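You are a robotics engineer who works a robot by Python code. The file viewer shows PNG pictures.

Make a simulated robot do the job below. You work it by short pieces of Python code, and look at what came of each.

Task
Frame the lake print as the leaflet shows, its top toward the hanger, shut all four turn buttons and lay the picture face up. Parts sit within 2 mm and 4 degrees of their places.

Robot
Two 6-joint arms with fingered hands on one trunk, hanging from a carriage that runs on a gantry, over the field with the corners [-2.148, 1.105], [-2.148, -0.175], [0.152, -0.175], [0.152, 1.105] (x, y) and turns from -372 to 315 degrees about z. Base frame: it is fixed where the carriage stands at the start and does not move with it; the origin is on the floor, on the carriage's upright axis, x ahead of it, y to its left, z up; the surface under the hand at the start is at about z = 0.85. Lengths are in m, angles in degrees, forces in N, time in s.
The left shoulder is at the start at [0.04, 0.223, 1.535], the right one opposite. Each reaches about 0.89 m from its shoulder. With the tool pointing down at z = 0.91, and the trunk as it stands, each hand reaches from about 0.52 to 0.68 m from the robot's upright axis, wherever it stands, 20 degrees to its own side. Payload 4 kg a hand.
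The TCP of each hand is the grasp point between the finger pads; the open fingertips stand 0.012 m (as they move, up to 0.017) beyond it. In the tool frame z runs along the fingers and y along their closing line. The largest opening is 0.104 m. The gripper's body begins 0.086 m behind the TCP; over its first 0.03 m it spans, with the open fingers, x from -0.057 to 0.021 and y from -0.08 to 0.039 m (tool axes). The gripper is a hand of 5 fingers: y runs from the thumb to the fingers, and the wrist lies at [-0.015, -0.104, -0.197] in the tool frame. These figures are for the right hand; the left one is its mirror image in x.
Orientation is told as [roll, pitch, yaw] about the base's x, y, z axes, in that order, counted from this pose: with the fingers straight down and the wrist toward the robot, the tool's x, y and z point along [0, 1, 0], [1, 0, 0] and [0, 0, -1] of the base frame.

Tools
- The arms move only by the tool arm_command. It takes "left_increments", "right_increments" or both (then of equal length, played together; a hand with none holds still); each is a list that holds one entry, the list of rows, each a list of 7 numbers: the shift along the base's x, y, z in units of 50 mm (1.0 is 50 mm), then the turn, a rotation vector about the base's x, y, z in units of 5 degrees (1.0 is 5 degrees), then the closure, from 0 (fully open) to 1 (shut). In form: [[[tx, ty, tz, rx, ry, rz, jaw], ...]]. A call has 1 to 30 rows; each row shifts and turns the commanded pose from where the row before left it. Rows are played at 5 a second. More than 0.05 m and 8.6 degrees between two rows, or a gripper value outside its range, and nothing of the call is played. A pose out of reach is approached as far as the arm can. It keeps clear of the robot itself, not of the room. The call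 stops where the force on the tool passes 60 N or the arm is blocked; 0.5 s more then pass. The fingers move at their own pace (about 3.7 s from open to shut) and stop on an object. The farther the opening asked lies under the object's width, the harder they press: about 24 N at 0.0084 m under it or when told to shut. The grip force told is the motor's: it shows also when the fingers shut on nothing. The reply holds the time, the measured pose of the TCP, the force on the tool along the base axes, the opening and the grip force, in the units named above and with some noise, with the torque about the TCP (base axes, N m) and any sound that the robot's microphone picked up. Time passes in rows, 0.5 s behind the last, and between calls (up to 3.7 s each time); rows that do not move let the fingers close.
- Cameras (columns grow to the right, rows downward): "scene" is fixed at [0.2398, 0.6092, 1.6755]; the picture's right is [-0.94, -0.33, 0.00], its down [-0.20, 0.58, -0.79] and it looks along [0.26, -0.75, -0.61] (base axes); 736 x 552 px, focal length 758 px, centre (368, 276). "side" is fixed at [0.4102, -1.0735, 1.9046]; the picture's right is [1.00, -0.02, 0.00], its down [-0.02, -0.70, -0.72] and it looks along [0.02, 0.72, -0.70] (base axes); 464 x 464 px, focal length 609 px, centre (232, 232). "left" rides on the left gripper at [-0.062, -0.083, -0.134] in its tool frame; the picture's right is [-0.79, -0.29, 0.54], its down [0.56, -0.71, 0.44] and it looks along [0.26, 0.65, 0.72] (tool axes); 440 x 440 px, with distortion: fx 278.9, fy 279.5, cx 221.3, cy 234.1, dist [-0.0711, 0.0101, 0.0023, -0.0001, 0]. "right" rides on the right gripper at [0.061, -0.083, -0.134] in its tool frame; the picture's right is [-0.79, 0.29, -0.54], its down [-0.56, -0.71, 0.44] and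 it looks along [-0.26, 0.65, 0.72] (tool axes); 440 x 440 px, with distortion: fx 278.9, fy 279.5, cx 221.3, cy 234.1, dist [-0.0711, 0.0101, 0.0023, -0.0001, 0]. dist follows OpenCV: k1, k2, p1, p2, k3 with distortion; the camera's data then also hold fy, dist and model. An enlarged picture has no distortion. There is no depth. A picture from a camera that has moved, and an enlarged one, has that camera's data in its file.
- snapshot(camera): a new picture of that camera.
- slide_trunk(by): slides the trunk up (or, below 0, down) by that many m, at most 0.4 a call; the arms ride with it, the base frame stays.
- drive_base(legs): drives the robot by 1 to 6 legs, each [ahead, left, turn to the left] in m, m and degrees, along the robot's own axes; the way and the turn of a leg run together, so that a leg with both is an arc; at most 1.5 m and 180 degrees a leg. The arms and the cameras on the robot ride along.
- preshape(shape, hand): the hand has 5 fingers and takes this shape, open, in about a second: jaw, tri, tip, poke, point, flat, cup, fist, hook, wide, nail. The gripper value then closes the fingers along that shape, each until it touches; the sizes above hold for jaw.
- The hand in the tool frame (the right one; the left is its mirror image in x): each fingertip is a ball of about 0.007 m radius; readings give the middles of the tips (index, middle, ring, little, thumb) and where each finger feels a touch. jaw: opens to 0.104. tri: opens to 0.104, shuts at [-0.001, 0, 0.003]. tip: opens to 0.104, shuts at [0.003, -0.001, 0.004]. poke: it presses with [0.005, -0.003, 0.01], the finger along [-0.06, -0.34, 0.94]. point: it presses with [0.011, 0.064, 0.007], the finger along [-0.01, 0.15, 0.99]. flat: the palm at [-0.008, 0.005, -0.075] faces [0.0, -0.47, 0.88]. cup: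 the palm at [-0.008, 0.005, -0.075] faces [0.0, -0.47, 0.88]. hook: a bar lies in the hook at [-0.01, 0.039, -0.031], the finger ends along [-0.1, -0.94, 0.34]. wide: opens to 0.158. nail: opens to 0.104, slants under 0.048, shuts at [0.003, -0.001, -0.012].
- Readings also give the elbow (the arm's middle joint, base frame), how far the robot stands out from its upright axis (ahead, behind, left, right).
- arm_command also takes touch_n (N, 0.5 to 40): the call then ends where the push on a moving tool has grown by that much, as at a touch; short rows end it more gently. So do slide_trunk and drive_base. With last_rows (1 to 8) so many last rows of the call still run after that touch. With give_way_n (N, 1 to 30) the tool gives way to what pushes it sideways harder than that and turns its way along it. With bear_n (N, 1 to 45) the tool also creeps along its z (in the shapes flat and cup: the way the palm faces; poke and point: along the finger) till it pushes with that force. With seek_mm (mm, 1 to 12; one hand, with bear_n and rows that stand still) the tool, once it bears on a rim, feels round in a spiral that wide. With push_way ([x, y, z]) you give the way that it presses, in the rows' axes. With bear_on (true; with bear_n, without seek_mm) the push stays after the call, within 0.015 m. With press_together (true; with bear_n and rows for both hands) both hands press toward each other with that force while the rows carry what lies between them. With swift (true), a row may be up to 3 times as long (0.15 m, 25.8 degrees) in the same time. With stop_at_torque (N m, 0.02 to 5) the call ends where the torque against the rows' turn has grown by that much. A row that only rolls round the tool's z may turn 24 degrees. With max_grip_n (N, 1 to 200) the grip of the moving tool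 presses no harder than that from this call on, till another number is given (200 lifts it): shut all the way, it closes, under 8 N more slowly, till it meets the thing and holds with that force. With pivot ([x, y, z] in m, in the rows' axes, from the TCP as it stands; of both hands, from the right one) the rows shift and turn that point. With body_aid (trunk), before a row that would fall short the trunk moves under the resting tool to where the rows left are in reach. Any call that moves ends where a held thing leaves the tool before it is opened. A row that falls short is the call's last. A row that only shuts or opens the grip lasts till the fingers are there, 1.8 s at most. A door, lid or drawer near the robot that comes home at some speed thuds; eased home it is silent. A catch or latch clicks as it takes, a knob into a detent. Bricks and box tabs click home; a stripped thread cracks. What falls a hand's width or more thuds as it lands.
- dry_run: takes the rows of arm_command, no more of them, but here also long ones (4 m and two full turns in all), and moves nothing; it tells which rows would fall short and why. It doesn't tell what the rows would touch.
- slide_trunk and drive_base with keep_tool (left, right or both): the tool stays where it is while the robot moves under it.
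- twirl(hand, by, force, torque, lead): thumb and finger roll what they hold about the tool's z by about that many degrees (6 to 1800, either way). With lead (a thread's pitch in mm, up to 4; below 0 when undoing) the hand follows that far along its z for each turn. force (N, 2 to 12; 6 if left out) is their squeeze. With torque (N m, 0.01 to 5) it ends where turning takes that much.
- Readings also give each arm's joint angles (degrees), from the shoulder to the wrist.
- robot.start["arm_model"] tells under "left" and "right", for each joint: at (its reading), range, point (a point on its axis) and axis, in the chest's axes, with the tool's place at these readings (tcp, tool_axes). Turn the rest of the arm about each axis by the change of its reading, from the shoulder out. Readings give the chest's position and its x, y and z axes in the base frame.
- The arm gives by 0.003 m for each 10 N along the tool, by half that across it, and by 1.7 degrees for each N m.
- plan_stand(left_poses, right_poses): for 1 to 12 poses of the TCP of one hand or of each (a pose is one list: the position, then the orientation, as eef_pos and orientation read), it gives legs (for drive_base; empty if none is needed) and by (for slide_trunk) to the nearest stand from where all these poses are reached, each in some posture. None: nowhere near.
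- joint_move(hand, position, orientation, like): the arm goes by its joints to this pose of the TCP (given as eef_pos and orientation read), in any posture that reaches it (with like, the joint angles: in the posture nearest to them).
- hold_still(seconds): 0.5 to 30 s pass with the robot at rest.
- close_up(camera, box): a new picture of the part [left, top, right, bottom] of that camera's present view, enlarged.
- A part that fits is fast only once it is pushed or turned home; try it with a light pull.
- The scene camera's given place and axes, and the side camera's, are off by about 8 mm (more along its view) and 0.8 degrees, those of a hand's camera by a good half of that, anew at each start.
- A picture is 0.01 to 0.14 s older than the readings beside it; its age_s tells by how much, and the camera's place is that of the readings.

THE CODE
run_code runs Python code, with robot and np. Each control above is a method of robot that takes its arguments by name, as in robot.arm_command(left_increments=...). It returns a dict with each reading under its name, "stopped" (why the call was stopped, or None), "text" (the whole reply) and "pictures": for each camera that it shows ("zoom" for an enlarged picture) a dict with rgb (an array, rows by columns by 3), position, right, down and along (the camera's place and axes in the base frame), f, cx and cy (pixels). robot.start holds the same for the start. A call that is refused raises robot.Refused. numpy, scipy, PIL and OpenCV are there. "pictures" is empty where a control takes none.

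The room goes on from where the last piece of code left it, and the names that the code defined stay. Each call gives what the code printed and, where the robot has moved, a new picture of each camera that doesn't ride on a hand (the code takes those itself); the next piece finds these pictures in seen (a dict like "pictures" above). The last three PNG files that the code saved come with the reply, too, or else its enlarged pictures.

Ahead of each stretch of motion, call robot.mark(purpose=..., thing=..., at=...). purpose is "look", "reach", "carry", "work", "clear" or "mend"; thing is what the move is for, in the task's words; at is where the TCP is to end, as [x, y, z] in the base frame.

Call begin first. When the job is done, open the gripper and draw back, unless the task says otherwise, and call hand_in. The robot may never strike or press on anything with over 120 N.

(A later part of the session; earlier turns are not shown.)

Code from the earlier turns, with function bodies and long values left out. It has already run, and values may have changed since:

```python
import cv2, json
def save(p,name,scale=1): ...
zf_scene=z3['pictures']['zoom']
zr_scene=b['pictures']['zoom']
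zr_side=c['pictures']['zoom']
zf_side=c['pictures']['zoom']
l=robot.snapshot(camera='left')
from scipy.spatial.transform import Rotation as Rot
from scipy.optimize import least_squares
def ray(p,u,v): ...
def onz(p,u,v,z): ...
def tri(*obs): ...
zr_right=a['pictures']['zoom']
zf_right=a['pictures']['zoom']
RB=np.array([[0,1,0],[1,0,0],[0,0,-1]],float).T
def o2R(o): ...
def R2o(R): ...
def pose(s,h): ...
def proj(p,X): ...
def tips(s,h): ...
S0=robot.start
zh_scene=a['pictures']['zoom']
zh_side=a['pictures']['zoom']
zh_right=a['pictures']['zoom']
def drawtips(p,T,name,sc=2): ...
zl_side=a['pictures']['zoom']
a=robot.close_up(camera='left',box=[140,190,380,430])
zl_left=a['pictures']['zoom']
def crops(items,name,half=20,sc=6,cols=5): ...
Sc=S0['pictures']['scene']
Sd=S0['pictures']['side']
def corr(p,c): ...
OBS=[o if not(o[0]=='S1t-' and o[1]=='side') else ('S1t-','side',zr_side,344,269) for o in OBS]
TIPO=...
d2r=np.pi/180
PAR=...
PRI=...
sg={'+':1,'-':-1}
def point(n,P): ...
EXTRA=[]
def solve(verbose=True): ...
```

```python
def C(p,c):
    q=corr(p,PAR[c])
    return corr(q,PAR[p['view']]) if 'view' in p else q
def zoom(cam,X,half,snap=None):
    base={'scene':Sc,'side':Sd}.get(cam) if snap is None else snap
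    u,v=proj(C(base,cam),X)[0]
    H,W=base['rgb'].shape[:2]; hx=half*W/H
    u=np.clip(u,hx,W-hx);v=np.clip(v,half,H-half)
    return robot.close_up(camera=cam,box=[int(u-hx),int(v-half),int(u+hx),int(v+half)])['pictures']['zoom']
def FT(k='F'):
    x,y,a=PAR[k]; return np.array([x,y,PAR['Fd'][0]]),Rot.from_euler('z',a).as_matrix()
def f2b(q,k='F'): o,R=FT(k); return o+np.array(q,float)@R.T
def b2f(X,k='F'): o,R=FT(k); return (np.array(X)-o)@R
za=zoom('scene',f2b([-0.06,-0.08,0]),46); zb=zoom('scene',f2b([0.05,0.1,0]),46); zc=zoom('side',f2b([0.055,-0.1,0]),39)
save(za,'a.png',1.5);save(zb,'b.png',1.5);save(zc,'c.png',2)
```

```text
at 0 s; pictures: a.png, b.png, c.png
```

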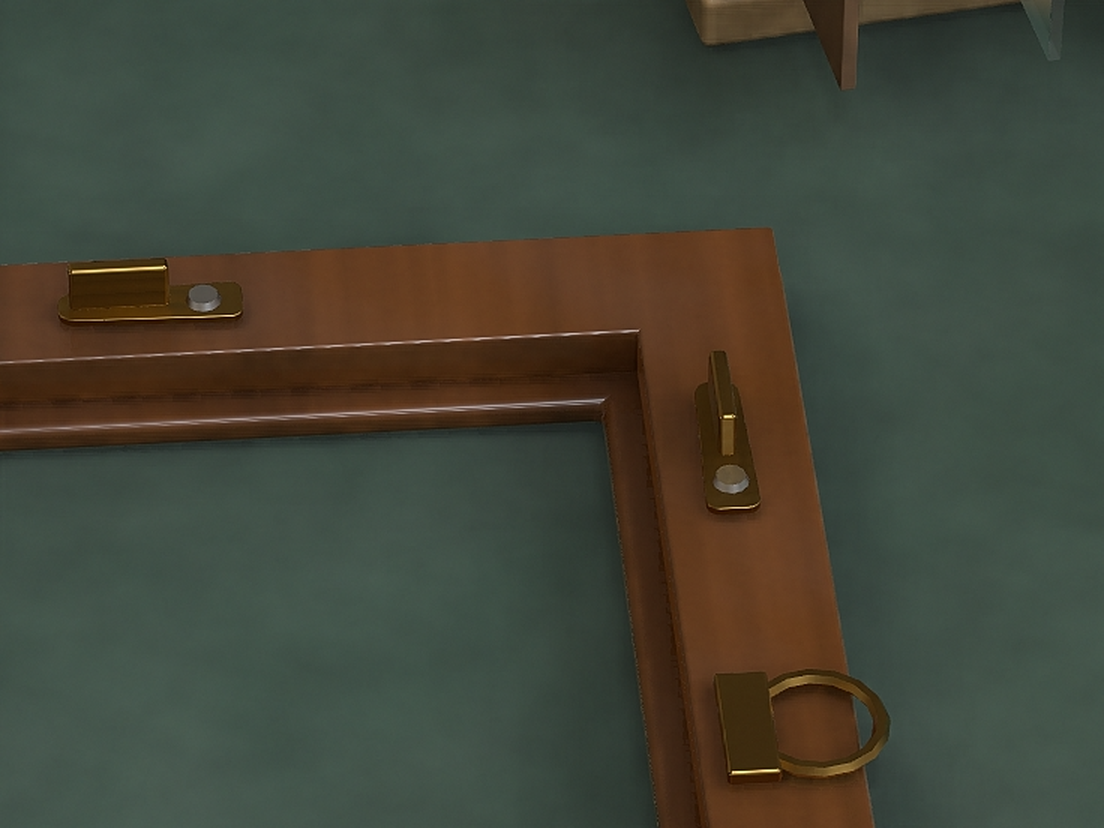

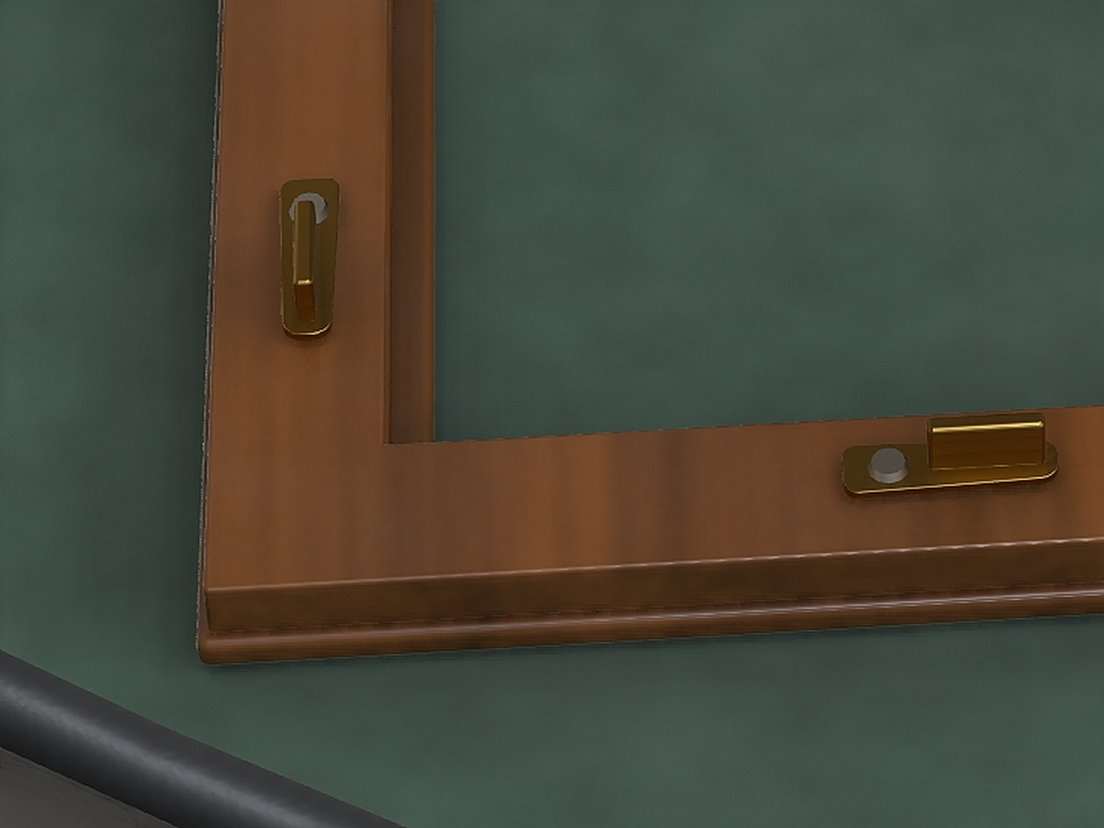

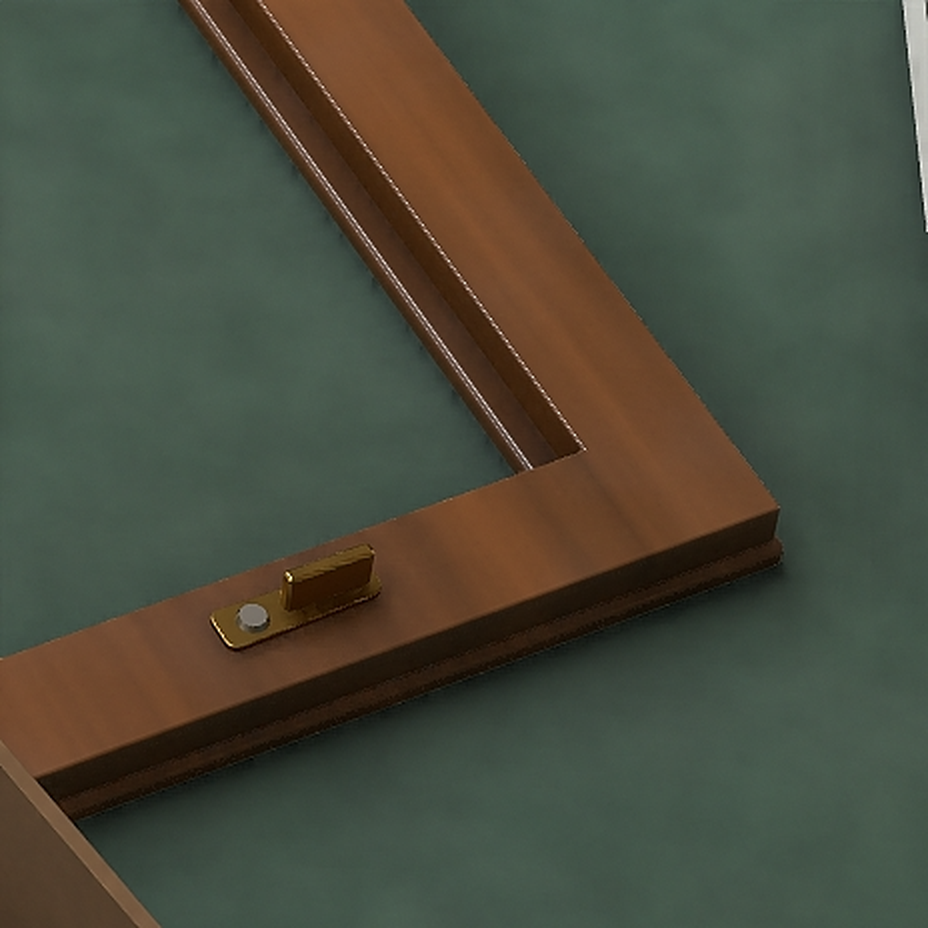

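```python
def onf(p,u,v,ax,val,k='F'):
    o,d=ray(p,u,v);o2=b2f(o,k);d2=d@FT(k)[1]; return (o2+d2*(val-o2[ax])/d2[ax])
A=C(za,'scene');B=C(zb,'scene');Cc=C(zc,'side')
z,oh,ow,ih,iw=PAR['Fd']
m=lambda x:np.round(1000*np.array(x),1)
print('wall top',m(onf(A,639/1.5,331/1.5,1,-iw/2)),'wall bottom',m(onf(A,637/1.5,372/1.5,1,-iw/2)))
print('ledge corner',m(onf(A,605/1.5,403/1.5,2,-0.0095)))
print('outer step',m(onf(B,210/1.5,632/1.5,1,ow/2)),'outer bottom',m(onf(B,208/1.5,663/1.5,1,ow/2+0.001)))
print('side step',m(onf(Cc,776/2,537/2,1,-ow/2)),m(onf(Cc,779/2,561/2,1,-ow/2-0.001)))
X,e=tri((A,203/1.5,294/1.5),(Cc,252/2,614/2));print('rivet -v',m(b2f(X)),e)
X,e=tri((A,70/1.5,268/1.5),(Cc,372/2,548/2));print('tab end',m(b2f(X)),e)
X,e=tri((A,167/1.5,263/1.5),(Cc,286/2,575/2));print('tab start',m(b2f(X)),e)
print('plate ends',m(onf(A,59/1.5,307/1.5,2,0.002)),m(onf(A,243/1.5,299/1.5,2,0.002)))
for n,P_,pts in [('-v',A,[(203,294),(167,263),(70,268)]),('-u',A,[(731,476),(729,416),(718,352)]),('+u',B,[(308,205),(305,202),(304,283)]),('+v',B,[(888,461),(929,424),(1044,418)])]:
    print(n,[m(onf(P_,u/1.5,v/1.5,2,h)) for (u,v),h in zip(pts,[0.004,0.011,0.011])])
print('plate width',m(onf(A,706/1.5,495/1.5,2,0.002)),m(onf(A,760/1.5,493/1.5,2,0.002)),'tab w',m(onf(A,722/1.5,416/1.5,2,0.011)),m(onf(A,736/1.5,416/1.5,2,0.011)))
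print('hanger',[m(onf(A,u/1.5,v/1.5,2,0.003)) for u,v in [(715,675),(780,771),(890,724)]])
zt=z-0.015
Sc_=C(Sc,'scene');Sd_=C(Sd,'side')
print('table',[onz(Sd_,u,v,zt) for u,v in [(205,130),(196,460),(400,130)]],[onz(Sc_,u,v,zt) for u,v in [(531,207),(245,157),(433,500)]])
print('leaflet',tri((Sc_,269,301),(Sd_,364,307)),tri((Sc_,167,142),(Sd_,470,222)),onz(Sd_,351,184,zt),onz(Sd_,452,313,zt))
Rs=C(zr_scene,'scene');Rd=C(zr_side,'side')
print('rack',[onz(Rs,u,v,0.862) for u,v in [(187,340),(243,488),(535,447)]],[onz(Rd,u,v,0.862) for u,v in [(69,268),(173,420)]])
print('rack rail top',tri((Rs,487,398),(Rd,103,238)))
def ons(p,u,v,i):
    x,y,a,le=PAR['S%d'%i];n=np.array([np.cos(a),np.sin(a),-le]);o,d=ray(p,u,v);c=np.array([x,y,PAR['Sd'][2]]);X=o+d*((c-o)@n)/(d@n)-c
    return m([X@[-np.sin(a),np.cos(a),0],X[2]])
print('mat window',ons(Rs,527,254,3),ons(Rs,439,114,3),ons(Rs,505,414,3))
```

```text
wall top [ -76.6 -102.4   -0.2] wall bottom [ -76.4 -102.4   -9.9]
ledge corner [-69.9 -94.2  -9.5]
outer step [103.3 128.9  -9.6] outer bottom [104.  129.9 -15.6]
side step [ 104.3 -128.9   -9.8] [ 105.4 -129.9  -16.2]
rivet -v [   0.1 -114.4    3.3] [np.float64(0.1), np.float64(0.1)]
tab end [  23.7 -114.8   10.8] [np.float64(0.1), np.float64(0.1)]
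tab start [   6.4 -114.2   11.1] [np.float64(0.1), np.float64(0.1)]
plate ends [  25.9 -114.4    2. ] [  -6.8 -114.     2. ]
-v [array([   0.2, -113.6,    4. ]), array([   6.4, -114.4,   11. ]), array([  23.6, -114.4,   11. ])]
-u [array([-88.4, -58.7,   4. ]), array([-88.7, -66.4,  11. ]), array([-88.5, -83.1,  11. ])]
+u [array([88.7, 55.4,  4. ]), array([88.6, 61.4, 11. ]), array([88.4, 78.4, 11. ])]
+v [array([ -0.1, 114.8,   4. ]), array([ -6.5, 114.1,  11. ]), array([-23.9, 114.2,  11. ])]
plate width [-83.9 -56.4   2. ] [-93.2 -56.2   2. ] tab w [-87.5 -66.5  11. ] [-89.9 -66.3  11. ]
hanger [array([-80.9, -11.2,   3. ]), array([-89.2,  12.1,   3. ]), array([-108.5,    2.6,    3. ])]
table [array([0.365 , 0.4362, 0.8521]), array([ 0.3647, -0.5833,  0.8521]), array([0.949 , 0.4315, 0.8521])] [array([ 0.3635, -0.6603,  0.8521]), array([ 0.9786, -0.6618,  0.8521]), array([0.3645, 0.0415, 0.8521])]
leaflet (array([ 0.7242, -0.2414,  0.8539]), [np.float64(0.6), np.float64(0.6)]) (array([ 0.8764, -0.255 ,  1.1187]), [np.float64(5.1), np.float64(5.1)]) [0.7626 0.1815 0.8521] [ 0.9151 -0.2586  0.8521]
rack [array([ 0.604 , -0.4848,  0.862 ]), array([ 0.5337, -0.3662,  0.862 ]), array([ 0.3966, -0.4492,  0.862 ])] [array([ 0.3961, -0.4492,  0.862 ]), array([ 0.4669, -0.5661,  0.862 ])]
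rack rail top (array([ 0.4223, -0.4433,  0.8923]), [np.float64(1.4), np.float64(1.4)])
mat window [ 71.5 125.5] [-74.8 123.5] [67.9 23.4]
at 0 s; pictures: none, as the robot has not moved
```

```python
AM=S0['arm_model'];JI=[0,1,3,4,5,6]
def fk(h,q,full=False):
    M=AM[h];R=np.eye(3);t=np.zeros(3);pts=[]
    for j,qq in zip(JI,q):
        a=np.array(M['axis'][j]);a/=np.linalg.norm(a);p=np.array(M['point'][j]);pts.append(R@p+t)
        Rj=Rot.from_rotvec(a*(qq-M['at'][j])*d2r).as_matrix();t=R@(p-Rj@p)+t;R=R@Rj
    out=(R@np.array(M['tcp'])+t,R@np.array(M['tool_axes']).T)
    return out+(pts,) if full else out
def ik(h,P,R,q0,chest,Rc=np.eye(3)):
    Pl=Rc.T@(P-chest);Rl=Rc.T@R;rg=np.array(AM[h]['range'])[JI]
    def f(q):
        p,r=fk(h,q);return np.r_[(p-Pl)*1000,Rot.from_matrix(r@Rl.T).as_rotvec()*300]
    r=least_squares(f,np.clip(q0,rg[:,0]+.01,rg[:,1]-.01),bounds=(rg[:,0],rg[:,1]));return r.x,np.linalg.norm(r.fun)
def TR(yaw,th,roll=0): return o2R([roll,th-90,yaw])   # th: tool z below horizontal
def jq(s,h): return np.array(s[h+'_joint angles'])[JI]
def interp(P0,R0_,P1,R1,n):
    rv=Rot.from_matrix(R1@R0_.T).as_rotvec()
    return [(P0+(P1-P0)*k/n,Rot.from_rotvec(rv*k/n).as_matrix()@R0_) for k in range(1,n+1)]
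def track(h,ways,s,chest=None,Rc=np.eye(3),n=4,allp=False,q=None):
    chest=np.array(s['chest position']) if chest is None else np.array(chest);q=jq(s,h) if q is None else q
    P,R=fk(h,q);P=Rc@P+chest;R=Rc@R
    for P1,R1 in ways:
        for k,(p,r) in enumerate(interp(P,R,np.array(P1),R1,n)):
            q,e=ik(h,p,r,q,chest,Rc)
            if allp or k==n-1 or e>1: print(np.round(p,3),np.round(R2o(r)),'q',np.round(q),'err %.1f'%e,'elbow',np.round(Rc@fk(h,q,True)[2][2]+chest,2))
        P,R=np.array(P1),R1
fy=PAR['F'][2]/d2r
ways=[([0.517,-0.457,1.0],TR(31,90)),([0.517,-0.457,1.17],TR(31,90)),(f2b([0,0,0.13]),TR(fy,55)),(f2b([-0.09,0,0.02]),TR(fy,55)),([0.448,-0.499,1.06],TR(31,90)),([0.448,-0.499,1.0],TR(31,90)),([0.551,-0.437,1.0],TR(31,90))]
track('right',ways,S0,allp=True)
P,R=pose(S0,'right');H=C(zh_scene,'scene')
def ontool(p,u,v,x,P,R):
    o,d=ray(p,u,v);o=(o-P)@R;d=d@R;return o+d*(x-o[0])/d[0]
for n,u,v,x in [('th tip',730,752,0),('th IP',711,677,.008),('th MCP',680,541,.011),('th base',635,335,0.005),('ix DIP',229,653,.018),('ix PIP',275,561,.019),('ix MCP',360,372,.014),('heel',848,262,-0.01),('flange',880,252,-0.01),('cam1',937,296,.061),('cam2',1048,203,.075)]:
    print(n,m(ontool(H,u/1.5,v/1.5,x,P,R)))
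```

```text
[ 0.429 -0.472  1.087] [ 0. -0.  8.] q [-17.  53. 108.  44. -48.   9.] err 0.0 elbow [ 0.01 -0.5   1.32]
[ 0.459 -0.467  1.058] [ 0. -0. 16.] q [ -6.  43.  99.  50. -54. -12.] err 0.0 elbow [ 0.05 -0.46  1.28]
[ 0.488 -0.462  1.029] [ 0. -0. 23.] q [  4.  37.  87.  54. -59. -30.] err 0.0 elbow [ 0.09 -0.43  1.26]
[ 0.517 -0.457  1.   ] [ 0.  0. 31.] q [ 15.  31.  72.  57. -62. -47.] err 0.0 elbow [ 0.14 -0.4   1.26]
[ 0.517 -0.457  1.042] [ 0.  0. 31.] q [ 13.  35.  80.  57. -65. -41.] err 0.0 elbow [ 0.13 -0.42  1.26]
[ 0.517 -0.457  1.085] [ 0.  0. 31.] q [ 12.  38.  87.  58. -69. -35.] err 0.0 elbow [ 0.13 -0.44  1.28]
[ 0.517 -0.457  1.128] [ 0.  0. 31.] q [ 12.  42.  93.  61. -72. -30.] err 0.0 elbow [ 0.12 -0.45  1.29]
[ 0.517 -0.457  1.17 ] [ 0.  0. 31.] q [ 13.  46.  97.  63. -74. -25.] err 0.0 elbow [ 0.12 -0.47  1.31]
[ 0.524 -0.379  1.127] [-0. -9. 29.] q [  6.  35. 104.  53. -64. -22.] err 0.0 elbow [ 0.1  -0.42  1.26]
[ 0.53  -0.3    1.084] [ -1. -17.  27.] q [  1.  20. 104.  43. -54. -27.] err 0.0 elbow [ 0.08 -0.34  1.21]
[ 0.537 -0.222  1.04 ] [ -1. -26.  25.] q [ -1.   6.  99.  39. -42. -37.] err 0.0 elbow [ 0.06 -0.26  1.19]
[ 0.544 -0.144  0.997] [ -0. -35.  23.] q [ -2.  -4.  90.  49. -28. -57.] err 0.0 elbow [ 0.06 -0.2   1.19]
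[ 0.523 -0.152  0.97 ] [ -0. -35.  23.] q [ -4.  -2.  88.  59. -25. -65.] err 0.0 elbow [ 0.05 -0.21  1.19]
[ 0.502 -0.161  0.942] [ -0. -35.  23.] q [ -5.   1.  85.  70. -24. -75.] err 0.0 elbow [ 0.04 -0.23  1.19]
[ 0.482 -0.17   0.915] [ -0. -35.  23.] q [ -6.   4.  80.  85. -23. -88.] err 0.0 elbow [ 0.03 -0.25  1.19]
[ 0.461 -0.179  0.887] [ -0. -35.  23.] q [  -6.    7.   74.  103.  -24. -104.] err 0.0 elbow [ 0.03 -0.26  1.19]
[ 0.458 -0.259  0.93 ] [ -1. -26.  25.] q [-10.  13.  89.  66. -28. -62.] err 0.0 elbow [ 0.01 -0.3   1.2 ]
[ 0.455 -0.339  0.974] [ -1. -17.  27.] q [-10.  25.  95.  58. -37. -43.] err 0.0 elbow [ 0.02 -0.37  1.22]
[ 0.451 -0.419  1.017] [-0. -9. 29.] q [ -8.  39.  96.  63. -46. -36.] err 0.0 elbow [ 0.03 -0.44  1.26]
[ 0.448 -0.499  1.06 ] [ 0.  0. 31.] q [ -3.  50.  91.  72. -56. -37.] err 0.0 elbow [ 0.06 -0.49  1.31]
[ 0.448 -0.499  1.045] [ 0.  0. 31.] q [ -2.  48.  89.  71. -56. -40.] err 0.0 elbow [ 0.06 -0.48  1.3 ]
[ 0.448 -0.499  1.03 ] [ 0.  0. 31.] q [ -1.  46.  86.  70. -56. -42.] err 0.0 elbow [ 0.07 -0.47  1.29]
[ 0.448 -0.499  1.015] [ 0.  0. 31.] q [ -0.  44.  83.  69. -56. -44.] err 0.0 elbow [ 0.07 -0.46  1.29]
[ 0.448 -0.499  1.   ] [ 0.  0. 31.] q [  1.  42.  80.  69. -56. -47.] err 0.0 elbow [ 0.08 -0.46  1.28]
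[ 0.474 -0.484  1.   ] [ 0.  0. 31.] q [  6.  38.  78.  64. -59. -47.] err 0.0 elbow [ 0.1  -0.44  1.27]
[ 0.5   -0.468  1.   ] [ 0.  0. 31.] q [ 11.  34.  74.  60. -61. -47.] err 0.0 elbow [ 0.13 -0.42  1.26]
[ 0.525 -0.452  1.   ] [ 0.  0. 31.] q [ 16.  30.  70.  55. -62. -48.] err 0.0 elbow [ 0.15 -0.4   1.26]
[ 0.551 -0.437  1.   ] [ 0.  0. 31.] q [ 21.  27.  65.  52. -62. -49.] err 0.0 elbow [ 0.18 -0.38  1.26]
th tip [  0.  -58.6   3.3]
th IP [  8.  -52.8 -17.9]
th MCP [ 11.  -42.4 -49.7]
th base [  5.  -26.5 -91.7]
ix DIP [ 18.   52.1 -12. ]
ix PIP [ 19.   43.4 -35.9]
ix MCP [ 14.   29.6 -79.6]
heel [ -10.   -66.7 -107.1]
flange [ -10.   -72.9 -110. ]
cam1 [  61.   -90.4 -131. ]
cam2 [  75.  -108.8 -157.4]
at 0 s; pictures: none, as the robot has not moved
```

```python
from scipy.ndimage import gaussian_filter1d
S=S0
def gap2j(g): return float(np.clip(1-g/0.104,0,1))
def rows_from(poses,jaws,P,R):
    rows=[]
    for (p,r),j in zip(poses,jaws):
        rows.append([float(c) for c in np.r_[(p-P)/0.05,Rot.from_matrix(r@R.T).as_rotvec()/d2r/5,j]]);P,R=p,r
    return rows
def plan(P,R,ways,step=0.03,rstep=5.5,blend=0.4,n=None):
    pts=[(P,R)]
    for P1,R1 in ways:
        P1=np.array(P1,float);p,r=pts[-1]
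        L=max(np.linalg.norm(P1-p)/step,np.linalg.norm(Rot.from_matrix(R1@r.T).as_rotvec())/d2r/rstep)
        pts+=interp(p,r,P1,R1,max(1,int(round(L*40))))
    X=np.array([np.r_[p,Rot.from_matrix(r@R.T).as_rotvec()] for p,r in pts]);N=len(X)
    if blend and len(ways)>1:
        Y=np.vstack([2*X[0]-X[:0:-1],X,2*X[-1]-X[-2::-1]]);X=gaussian_filter1d(Y,blend*40,axis=0,mode='nearest')[N-1:2*N-1];X[0]=Y[N-1];X[-1]=Y[2*N-2]
    n=n or int(np.ceil((N-1)/40))+2
    w=np.array([min(1,(k+1)/3,(n-k)/3) for k in range(n)]);s=np.cumsum(w)/w.sum()*(N-1)
    Z=np.array([np.interp(s,np.arange(N),X[:,c]) for c in range(6)]).T
    return [(z[:3],Rot.from_rotvec(z[3:]).as_matrix()@R) for z in Z]
def show(s,h='right'):
    print('t',s.get('t'),'stopped',s['stopped'],'| pos',s[h+'_eef_pos'],'ori',s[h+'_orientation'],'F',s[h+'_contact_force'],'M',s[h+'_moment'],'gap',s[h+'_finger_gap'],'grip',s[h+'_grip_force'])
    print('   tips',s[h+'_fingertips'],'q',s[h+'_joint angles'],'chest',s['chest position'])
    ex={k:v for k,v in s.items() if k not in S0}
    if ex: print('   ',ex)
def play(poses,jaw,h='right',**kw):
    global S
    P,R=pose(S,h);jaws=jaw if hasattr(jaw,'__len__') else [jaw]*len(poses)
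    S=robot.arm_command(**{h+'_increments':[rows_from(poses,jaws,P,R)]},**kw);show(S,h);return S
def go(ways,jaw,h='right',step=0.03,rstep=5.5,blend=0.4,n=None,hold=0,**kw):
    ps=plan(*pose(S,h),ways,step,rstep,blend,n);ps+=[ps[-1]]*hold
    return play(ps,jaw,h,**kw)
def stop_(i): return (point('S%dt+'%i,PAR)+point('S%dt-'%i,PAR))/2
ry=PAR['S1'][2]/d2r
T=stop_(1)+[0,0,0.028];print(T,ry)
robot.mark(purpose='reach',thing='glass pane',at=list(stop_(1)-[0,0,0.014]))
go([(T+[0,0,0.03],TR(ry,90)),(T,TR(ry,90))],gap2j(0.022),n=13)
print(S['pictures'].keys())
```

```text
[ 0.5171 -0.4573  1.042 ] 31.229230412588485
t 3.1 stopped None | pos [0.5166, -0.458, 1.0402] ori [0.1, 0.1, 31.2] F [-0.2, 0.4, 0.4] M [-0.01, 0.0, 0.01] gap 0.0215 grip 0.1
   tips [[0.0071, 0.0181, 0.0045], [-0.0099, 0.0187, 0.0033], [-0.0273, 0.0181, 0.0002], [-0.047, 0.0199, -0.0117], [-0.0002, -0.0191, 0.0026]] q [13.2, 34.6, 0.0, 79.1, 57.4, -65.5, -41.8] chest [0.0003, -0.0002, 1.5336]
    {"right joints allow a turn about the tool's z of": [180.0, -50.0]}
dict_keys([])
at 3 s; pictures: scene, side
```

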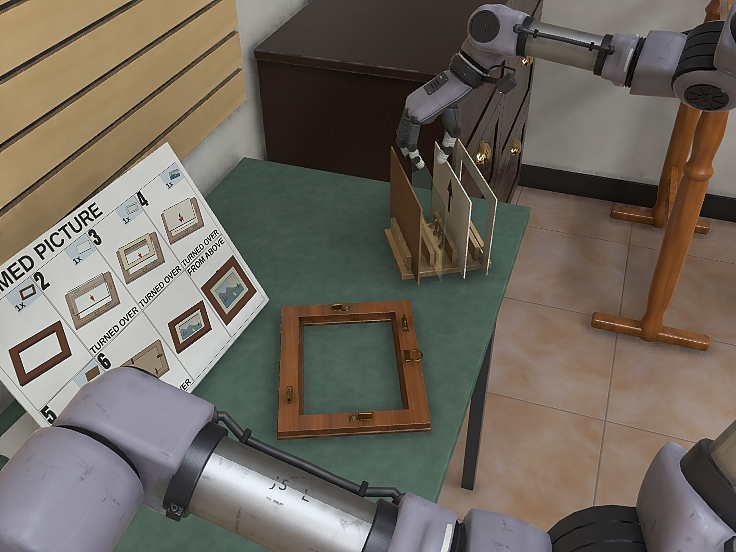

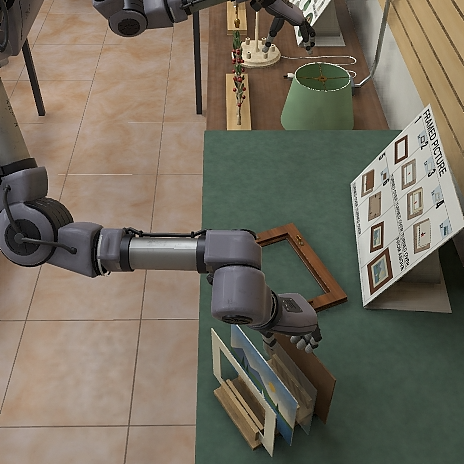

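```python
def overlay(p,cam,name,sc=2,loops=(),T=None,gamma=0.8):
    q=C(p,cam);im=cv2.resize(p['rgb'],None,fx=sc,fy=sc,interpolation=cv2.INTER_CUBIC);im=(255*(im/255.)**gamma).astype(np.uint8)
    px=lambda uv:tuple(int(round(c*sc+(sc-1)/2)) for c in np.clip(uv,-3000,3000))
    for X in ([] if T is None else T):
        cv2.circle(im,px(proj(q,X)[0]),int(sc*0.007*q['f']/((X-q['position'])@q['along'])),(255,0,0),1)
    for L in loops:
        for uv in proj(q,np.array(L)): cv2.drawMarker(im,px(uv),(0,255,255),cv2.MARKER_CROSS,9,1)
    if name: save(im,name)
    return im
def sloop(i): return [point('S%d%s'%(i,k),PAR) for k in ['t+','t-','b-','b+']]
def floop(k='F'): return [point(k+a+b,PAR) for a in 'oi' for b in ['++','+-','--','-+']]
def snap(h='right'): return robot.snapshot(camera=h)['pictures'][h]
S1=S;P,R=pose(S,'right')
z1s=zoom('scene',P,60);z1d=zoom('side',P,50);r1=snap()
lo=[sloop(i) for i in range(4)]+[floop()]
overlay(z1s,'scene','a.png',1.5,lo,tips(S,'right'));overlay(z1d,'side','b.png',2,lo,tips(S,'right'));overlay(r1,'right','c.png',2,lo,tips(S,'right'));
```

```text
at 3 s; pictures: a.png, b.png, c.png
```

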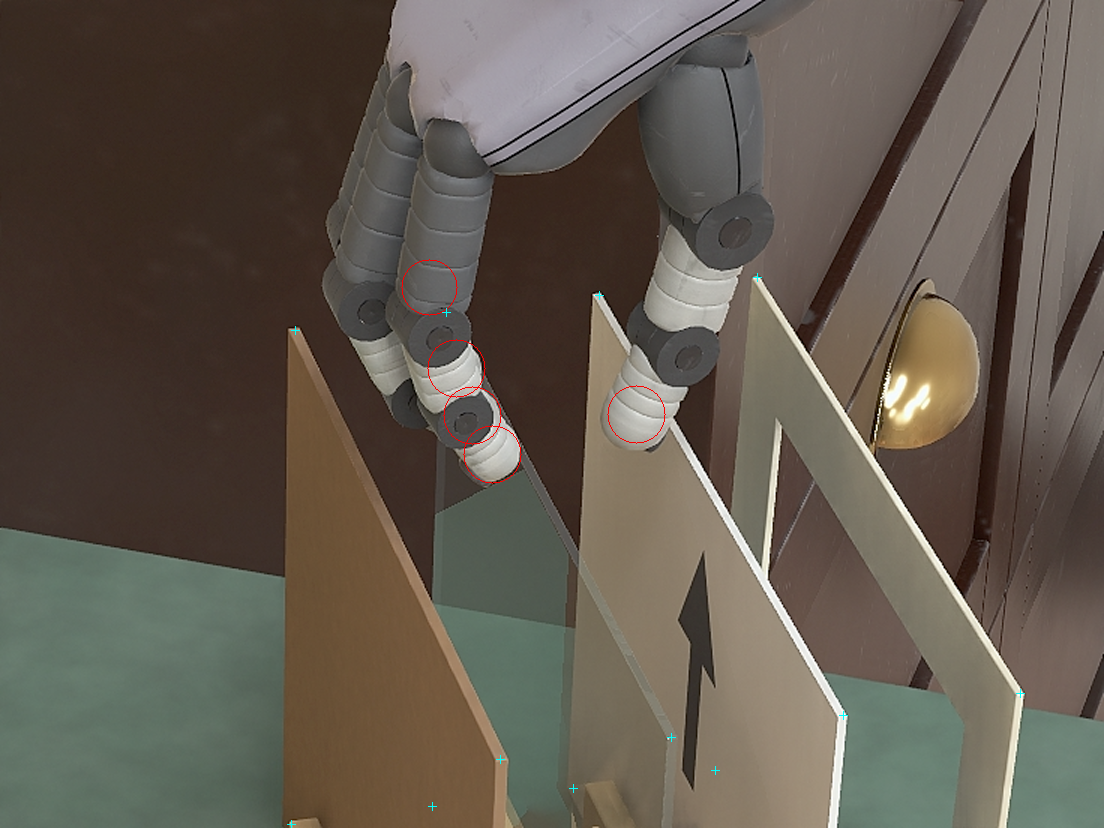

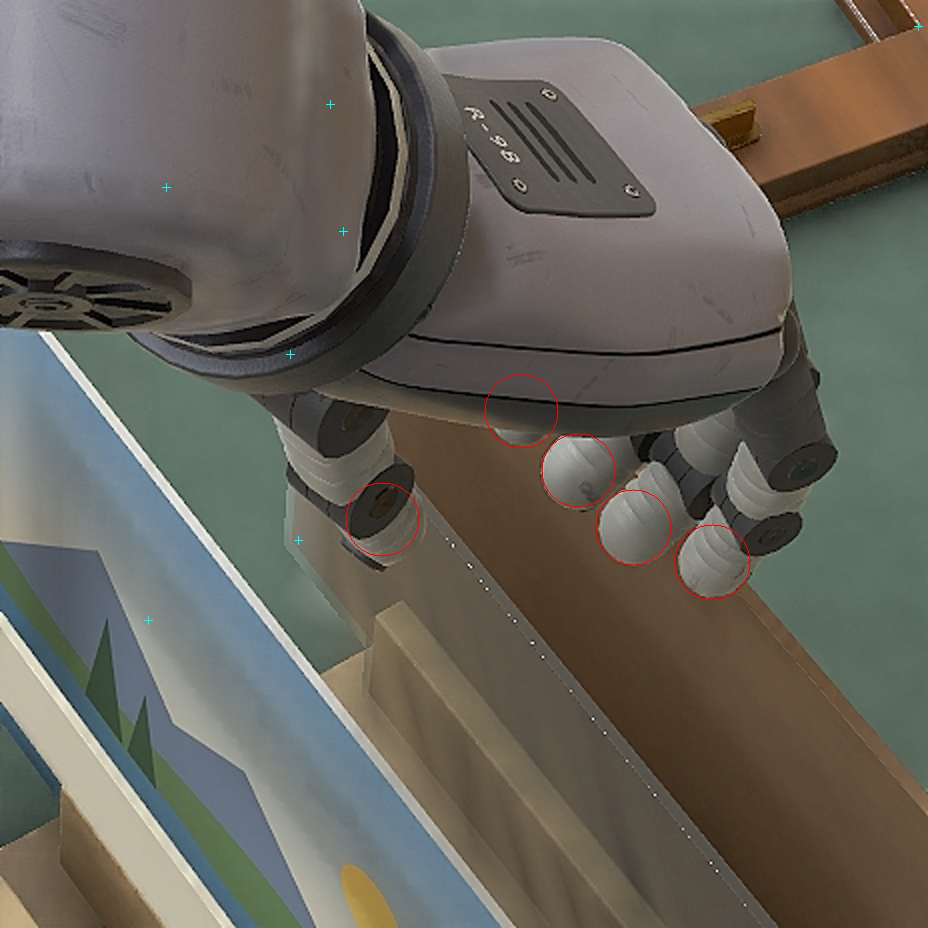

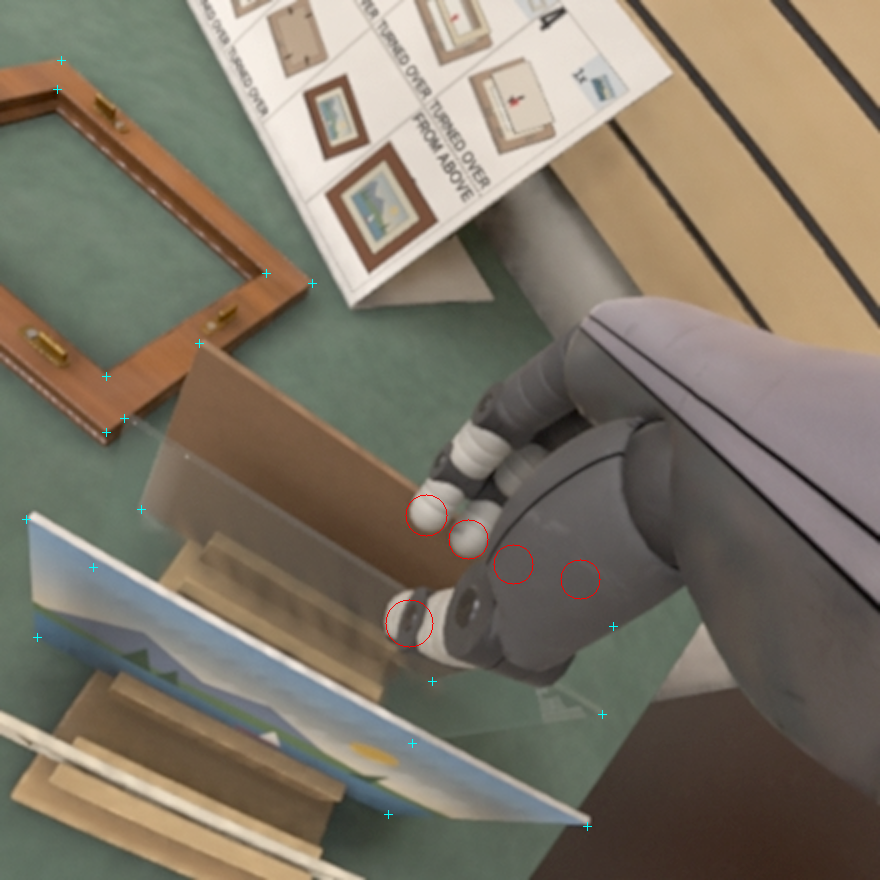

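```python
def addview(p,name):
    p['view']=name;PAR[name]=np.zeros(6);PRI[name]=[.0004]*3+[.1*d2r]*3
addview(r1,'v1')
for p_ in (zf_right,zr_right): addview(p_,'v0')
new=[(n,'right',r1,(u-.5)/2,(v-.5)/2) for n,u,v in [('Fo++',61,59),('Fi++',57,89),('Fi+-',267,272),('Fo+-',312,283),('Fi--',107,375),('Fo--',106,432),('S0t+',203,340),('S0b+',141,509),('S2t+',30,515),('S2t-',590,821),('S1t-',606,711),('S2b-',389,813),('S2b+',38,636)]]
crops([(n,p,u,v) for n,c,p,u,v in new],'c.png',half=10,sc=8,cols=7)
OBS+=new
r1b={k:v for k,v in r1.items() if k!='view'}
TIPO+=[('scene',z1s,S1,'right',0,492/1.5,454/1.5),('scene',z1s,S1,'right',4,636/1.5,418/1.5),('side',z1d,S1,'right',1,579/2,473/2),('side',z1d,S1,'right',2,635/2,529/2),('side',z1d,S1,'right',3,714/2,563/2),
 ('right',r1b,S1,'right',0,213.3,256),('right',r1b,S1,'right',1,234.3,268.5)]
solve()
```

```text
tip right right 4 [ 0.3725 -1.6123]
cost 39.228548338988816 n 135
scene [-0.0011  0.0035  0.0134 -0.0151 -0.0055  0.0107] +- [0.0023 0.0028 0.0034 0.002  0.002  0.0014]
side [ 0.0043  0.0024 -0.0031 -0.003  -0.0007 -0.0094] +- [0.002  0.0023 0.0026 0.0015 0.0017 0.0015]
right [ 0.0016  0.0043 -0.0054 -0.003  -0.0034 -0.0008] +- [0.0011 0.0009 0.0014 0.0023 0.0021 0.002 ]
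left [-0.0028 -0.0019  0.0016  0.0015 -0.0017  0.0005] +- [0.0016 0.0017 0.0021 0.0073 0.0069 0.0069]
F [ 0.5439 -0.1436  0.4025] +- [0.0006 0.0008 0.0015]
Fd [0.8675 0.2067 0.2577 0.1533 0.2048] +- [0.002  0.0007 0.0008 0.0006 0.0007]
Sd [0.2018 0.1513 0.863 ] +- [0.0006 0.0006 0.002 ]
tipz [0.0002] +- [0.0017]
S0 [ 0.5507 -0.4366  0.5438  0.0024] +- [0.0006 0.0005 0.0027 0.0034]
S1 [ 0.5172 -0.457   0.5456 -0.0009] +- [0.0006 0.0005 0.0027 0.0035]
S2 [ 0.4828 -0.4775  0.5442 -0.0023] +- [0.0005 0.0005 0.0024 0.003 ]
S3 [ 0.4484 -0.4984  0.5445 -0.0157] +- [0.0005 0.0005 0.0025 0.0031]
v1 [-0.0003  0.0002 -0.0001 -0.0003 -0.0004  0.0005] +- [0.0003 0.0003 0.0004 0.0014 0.0014 0.0015]
v0 [ 0.0002 -0.0002 -0.0001  0.0003 -0.0002 -0.0006] +- [0.0004 0.0003 0.0004 0.0014 0.0014 0.0015]
at 3 s; pictures: c.png
```

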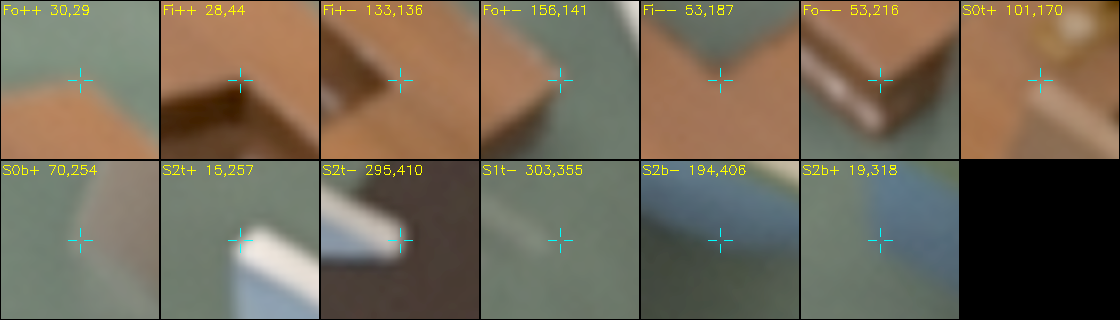

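```python
H=C(z1s,'scene');P,R=pose(S1,'right')
for n,u,v,x in [('th tip',636,418,0),('th IP',688,357,.008),('th MCP',735,232,.011),('ix tip',492,454,.007),('ix DIP',467,424,.015),('ix PIP',439,338,.017),('mid DIP',412,405,-.003),('mid PIP',371,312,-.002)]:
    print(n,m(ontool(H,u/1.5,v/1.5,x,P,R)))
H=C(z1d,'side')
for n,u,v,x in [('lit DIP',773,535,-.054),('lit PIP',803,468,-.055),('ring DIP',705,497,-.035)]:
    print(n,m(ontool(H,u/2,v/2,x,P,R)))
```

```text
th tip [  0.  -19.2   3.3]
th IP [  8.  -28.6 -16.2]
th MCP [ 11.  -37.2 -49.3]
ix tip [ 7.  18.1  4.2]
ix DIP [15.  26.6 -9.4]
ix PIP [ 17.   34.4 -34. ]
mid DIP [-3.  35.2 -5.6]
mid PIP [ -2.   45.8 -32.1]
lit DIP [-54.   26.8 -23.7]
lit PIP [-55.   30.2 -42.7]
ring DIP [-35.   27.4 -12.1]
at 3 s; pictures: none, as the robot has not moved
```

```python
Rg=TR(ry,90);un=Rg[:,1]
G=stop_(1)-[0,0,0.011]
go([(stop_(1)+[0,0,0.008]-0.001*un,Rg),(G-0.002*un,Rg)],gap2j(0.011),n=6,touch_n=4)
print(G,m((pose(S,'right')[0]-G)@Rg))
def look3(X=None,hs=60,hd=50,lo=None,h='right'):
    global zs,zd,rs
    X=pose(S,h)[0] if X is None else X
    lo=[] if lo is None else lo
    zs=zoom('scene',X,hs);zd=zoom('side',X,hd);rs=snap(h)
    overlay(zs,'scene','a.png',1.5,lo);overlay(zd,'side','b.png',2,lo);overlay(rs,h,'c.png',2,lo)
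look3(lo=[sloop(i) for i in range(4)])
```

```text
t 5.1 stopped None | pos [0.5171, -0.457, 1.0058] ori [0.1, 0.1, 31.2] F [-0.4, -0.4, 0.0] M [0.01, 0.0, 0.03] gap 0.0084 grip 0.0
   tips [[0.0064, 0.0119, 0.0042], [-0.0097, 0.0115, 0.0031], [-0.0265, 0.0131, 0.0001], [-0.0457, 0.0132, -0.0119], [0.0001, -0.0141, 0.0031]] q [14.5, 31.8, 0.0, 72.4, 56.9, -62.4, -47.0] chest [0.0003, -0.0002, 1.5336]
    {"right joints allow a turn about the tool's z of": [170.0, -40.0]}
[ 0.5171 -0.4571  1.0033] [ 0.   0.1 -2.5]
at 5 s; pictures: scene, side, a.png, b.png, c.png
```

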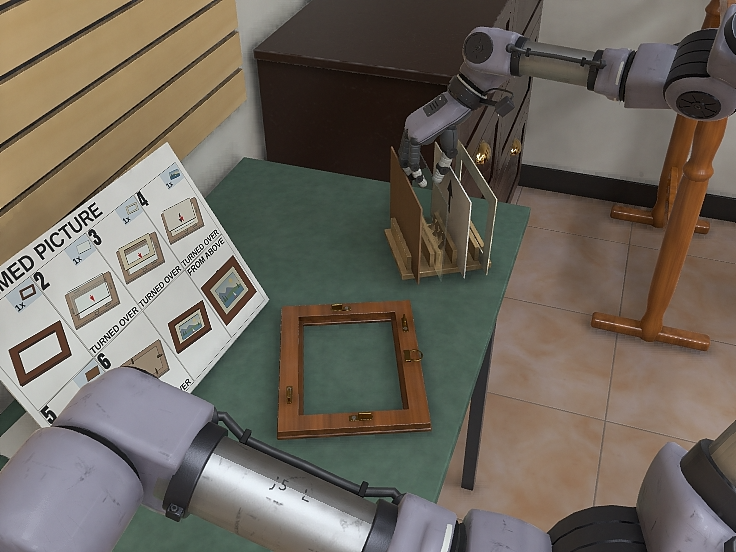

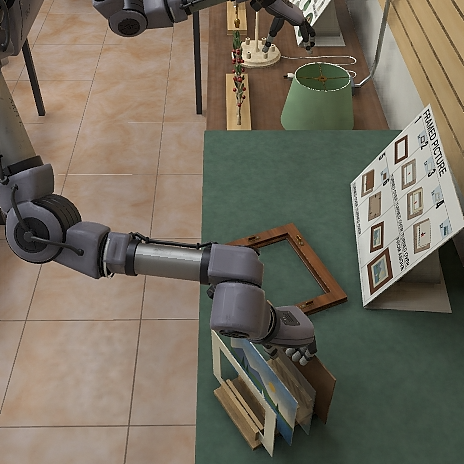

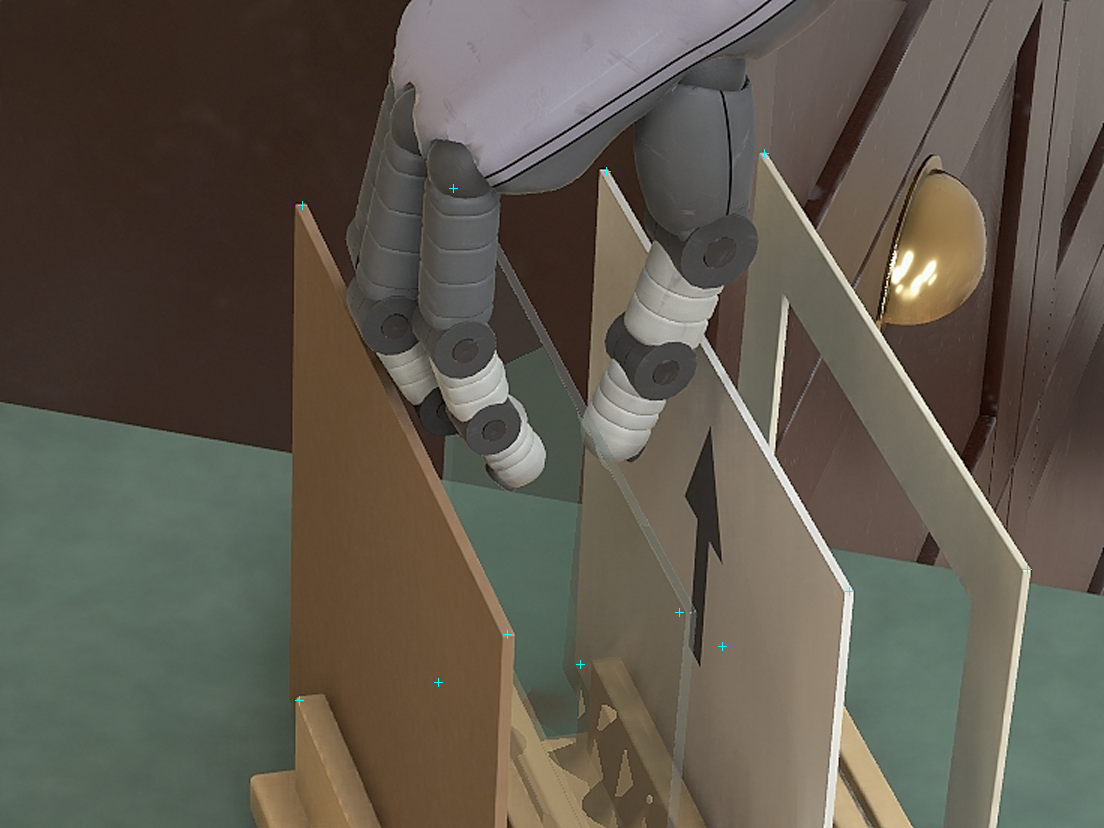

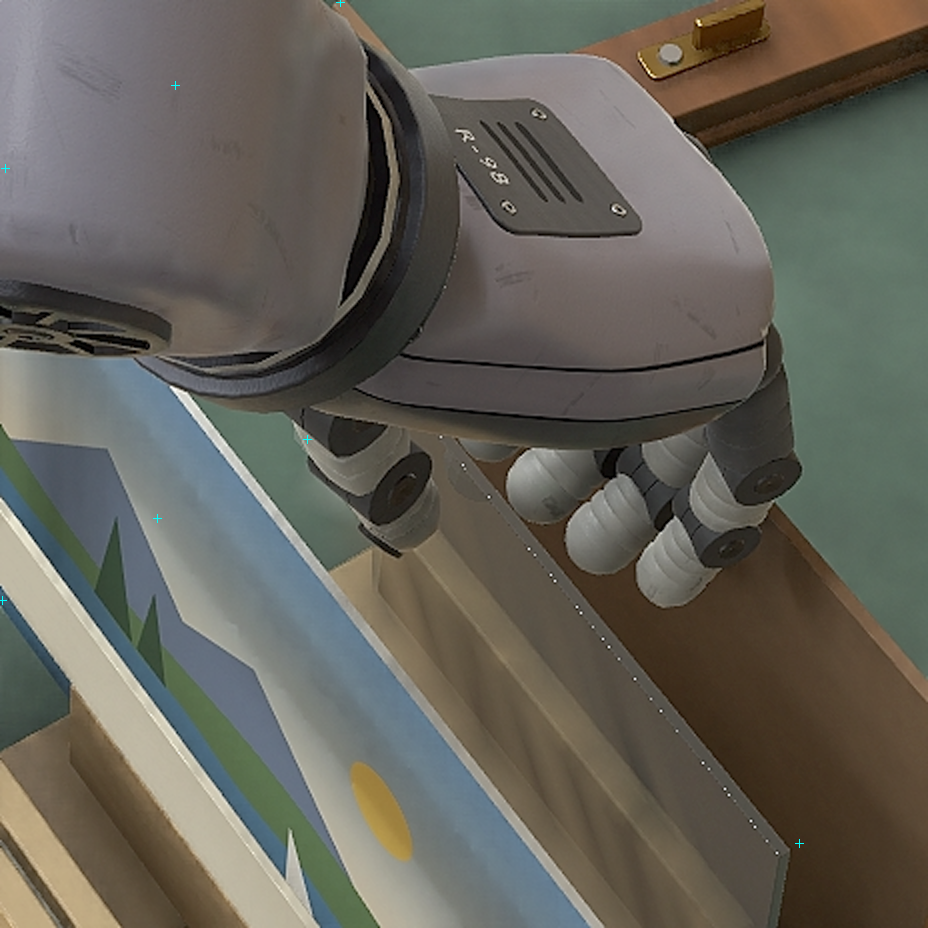

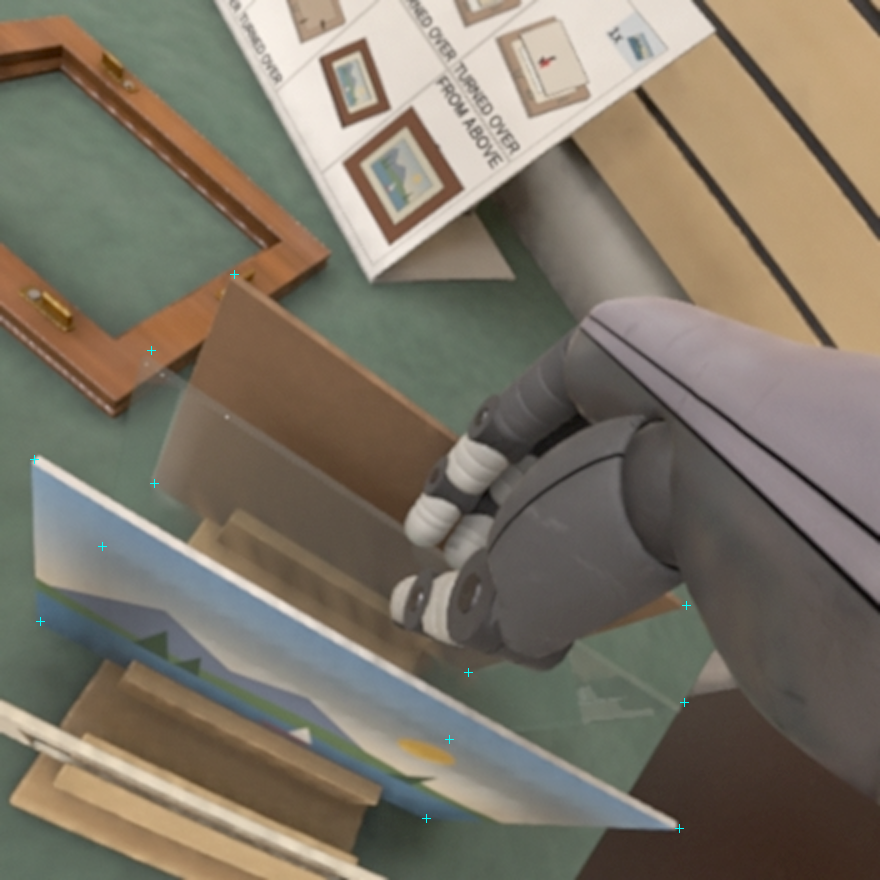

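```python
go([(G-0.0005*un,Rg)],1.0,n=2,hold=2,max_grip_n=16)
print(S['text'])
look3(lo=[sloop(i) for i in range(4)],hs=90,hd=80,X=G-[0,0,0.04])
```

```text
t 6.1 stopped None | pos [0.516, -0.4572, 1.0023] ori [-0.5, 0.3, 31.4] F [-0.8, -0.7, -0.4] M [-0.07, 0.0, 0.21] gap 0.0 grip 15.8
   tips [[0.0056, 0.0063, 0.0031], [-0.0105, 0.0068, 0.0022], [-0.0262, 0.0061, 0.0005], [-0.0437, 0.0054, -0.0116], [0.0003, -0.0055, 0.0024]] q [14.4, 31.5, 0.0, 72.4, 56.3, -62.0, -47.4] chest [0.0003, -0.0002, 1.5336]
    {'left_mean force': [-0.26, -0.07, -0.06], 'right_mean force': [0.22, 0.03, 1.32], 'right_touch': [[0.0069, 0.002, 0.0041], [-0.0094, 0.0015, 0.0025], [-0.0255, 0.0008, 0.0014], [-0.0447, 0.0016, -0.0108], [0.0, -0.0014, 0.0025]], "right joints allow a turn about the tool's z of": [170.0, -40.0]}
t: 6.1
left_eef_pos: [0.5925, 0.425, 1.1175]
left_orientation: [0.1, 0.0, 0.0]
left_contact_force: [0.2, -0.6, 0.2]
left_mean force: [-0.26, -0.07, -0.06]
left_moment: [-0.02, -0.02, 0.04]
left_finger_gap: 0.1035
left_grip_force: 0.1
left_shape: jaw
left_fingertips: [[-0.0111, 0.058, 0.0036], [0.01, 0.059, 0.0044], [0.0319, 0.0595, -0.0001], [0.0545, 0.0554, -0.0174], [0.0, -0.0591, 0.0019]]
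left_joint angles: [22.0, 22.5, 0.0, 84.8, 23.2, -70.2, -2.1]
left_elbow: [0.1861, 0.3578, 1.2516]
right_eef_pos: [0.516, -0.4572, 1.0023]
right_orientation: [-0.5, 0.3, 31.4]
right_contact_force: [-0.8, -0.7, -0.4]
right_mean force: [0.22, 0.03, 1.32]
right_moment: [-0.07, 0.0, 0.21]
right_finger_gap: 0.0
right_grip_force: 15.8
right_shape: jaw
right_fingertips: [[0.0056, 0.0063, 0.0031], [-0.0105, 0.0068, 0.0022], [-0.0262, 0.0061, 0.0005], [-0.0437, 0.0054, -0.0116], [0.0003, -0.0055, 0.0024]]
right_touch: [[0.0069, 0.002, 0.0041], [-0.0094, 0.0015, 0.0025], [-0.0255, 0.0008, 0.0014], [-0.0447, 0.0016, -0.0108], [0.0, -0.0014, 0.0025]]
right_joint angles: [14.4, 31.5, 0.0, 72.4, 56.3, -62.0, -47.4]
right_elbow: [0.1446, -0.4028, 1.26]
right joints allow a turn about the tool's z of: [170.0, -40.0]
trunk travel left (down, up): [-0.708, 0.092]
robot x, y, heading: [0.0002, -0.0025, -0.1]
stands out: [0.668, 0.094, 0.487, 0.575]
chest position: [0.0003, -0.0002, 1.5336]
chest axes: [[1.0, 0.0, 0.0], [0.0, 1.0, 0.0], [0.0, 0.0, 1.0]]
at 6 s; pictures: scene, side, a.png, b.png, c.png
```

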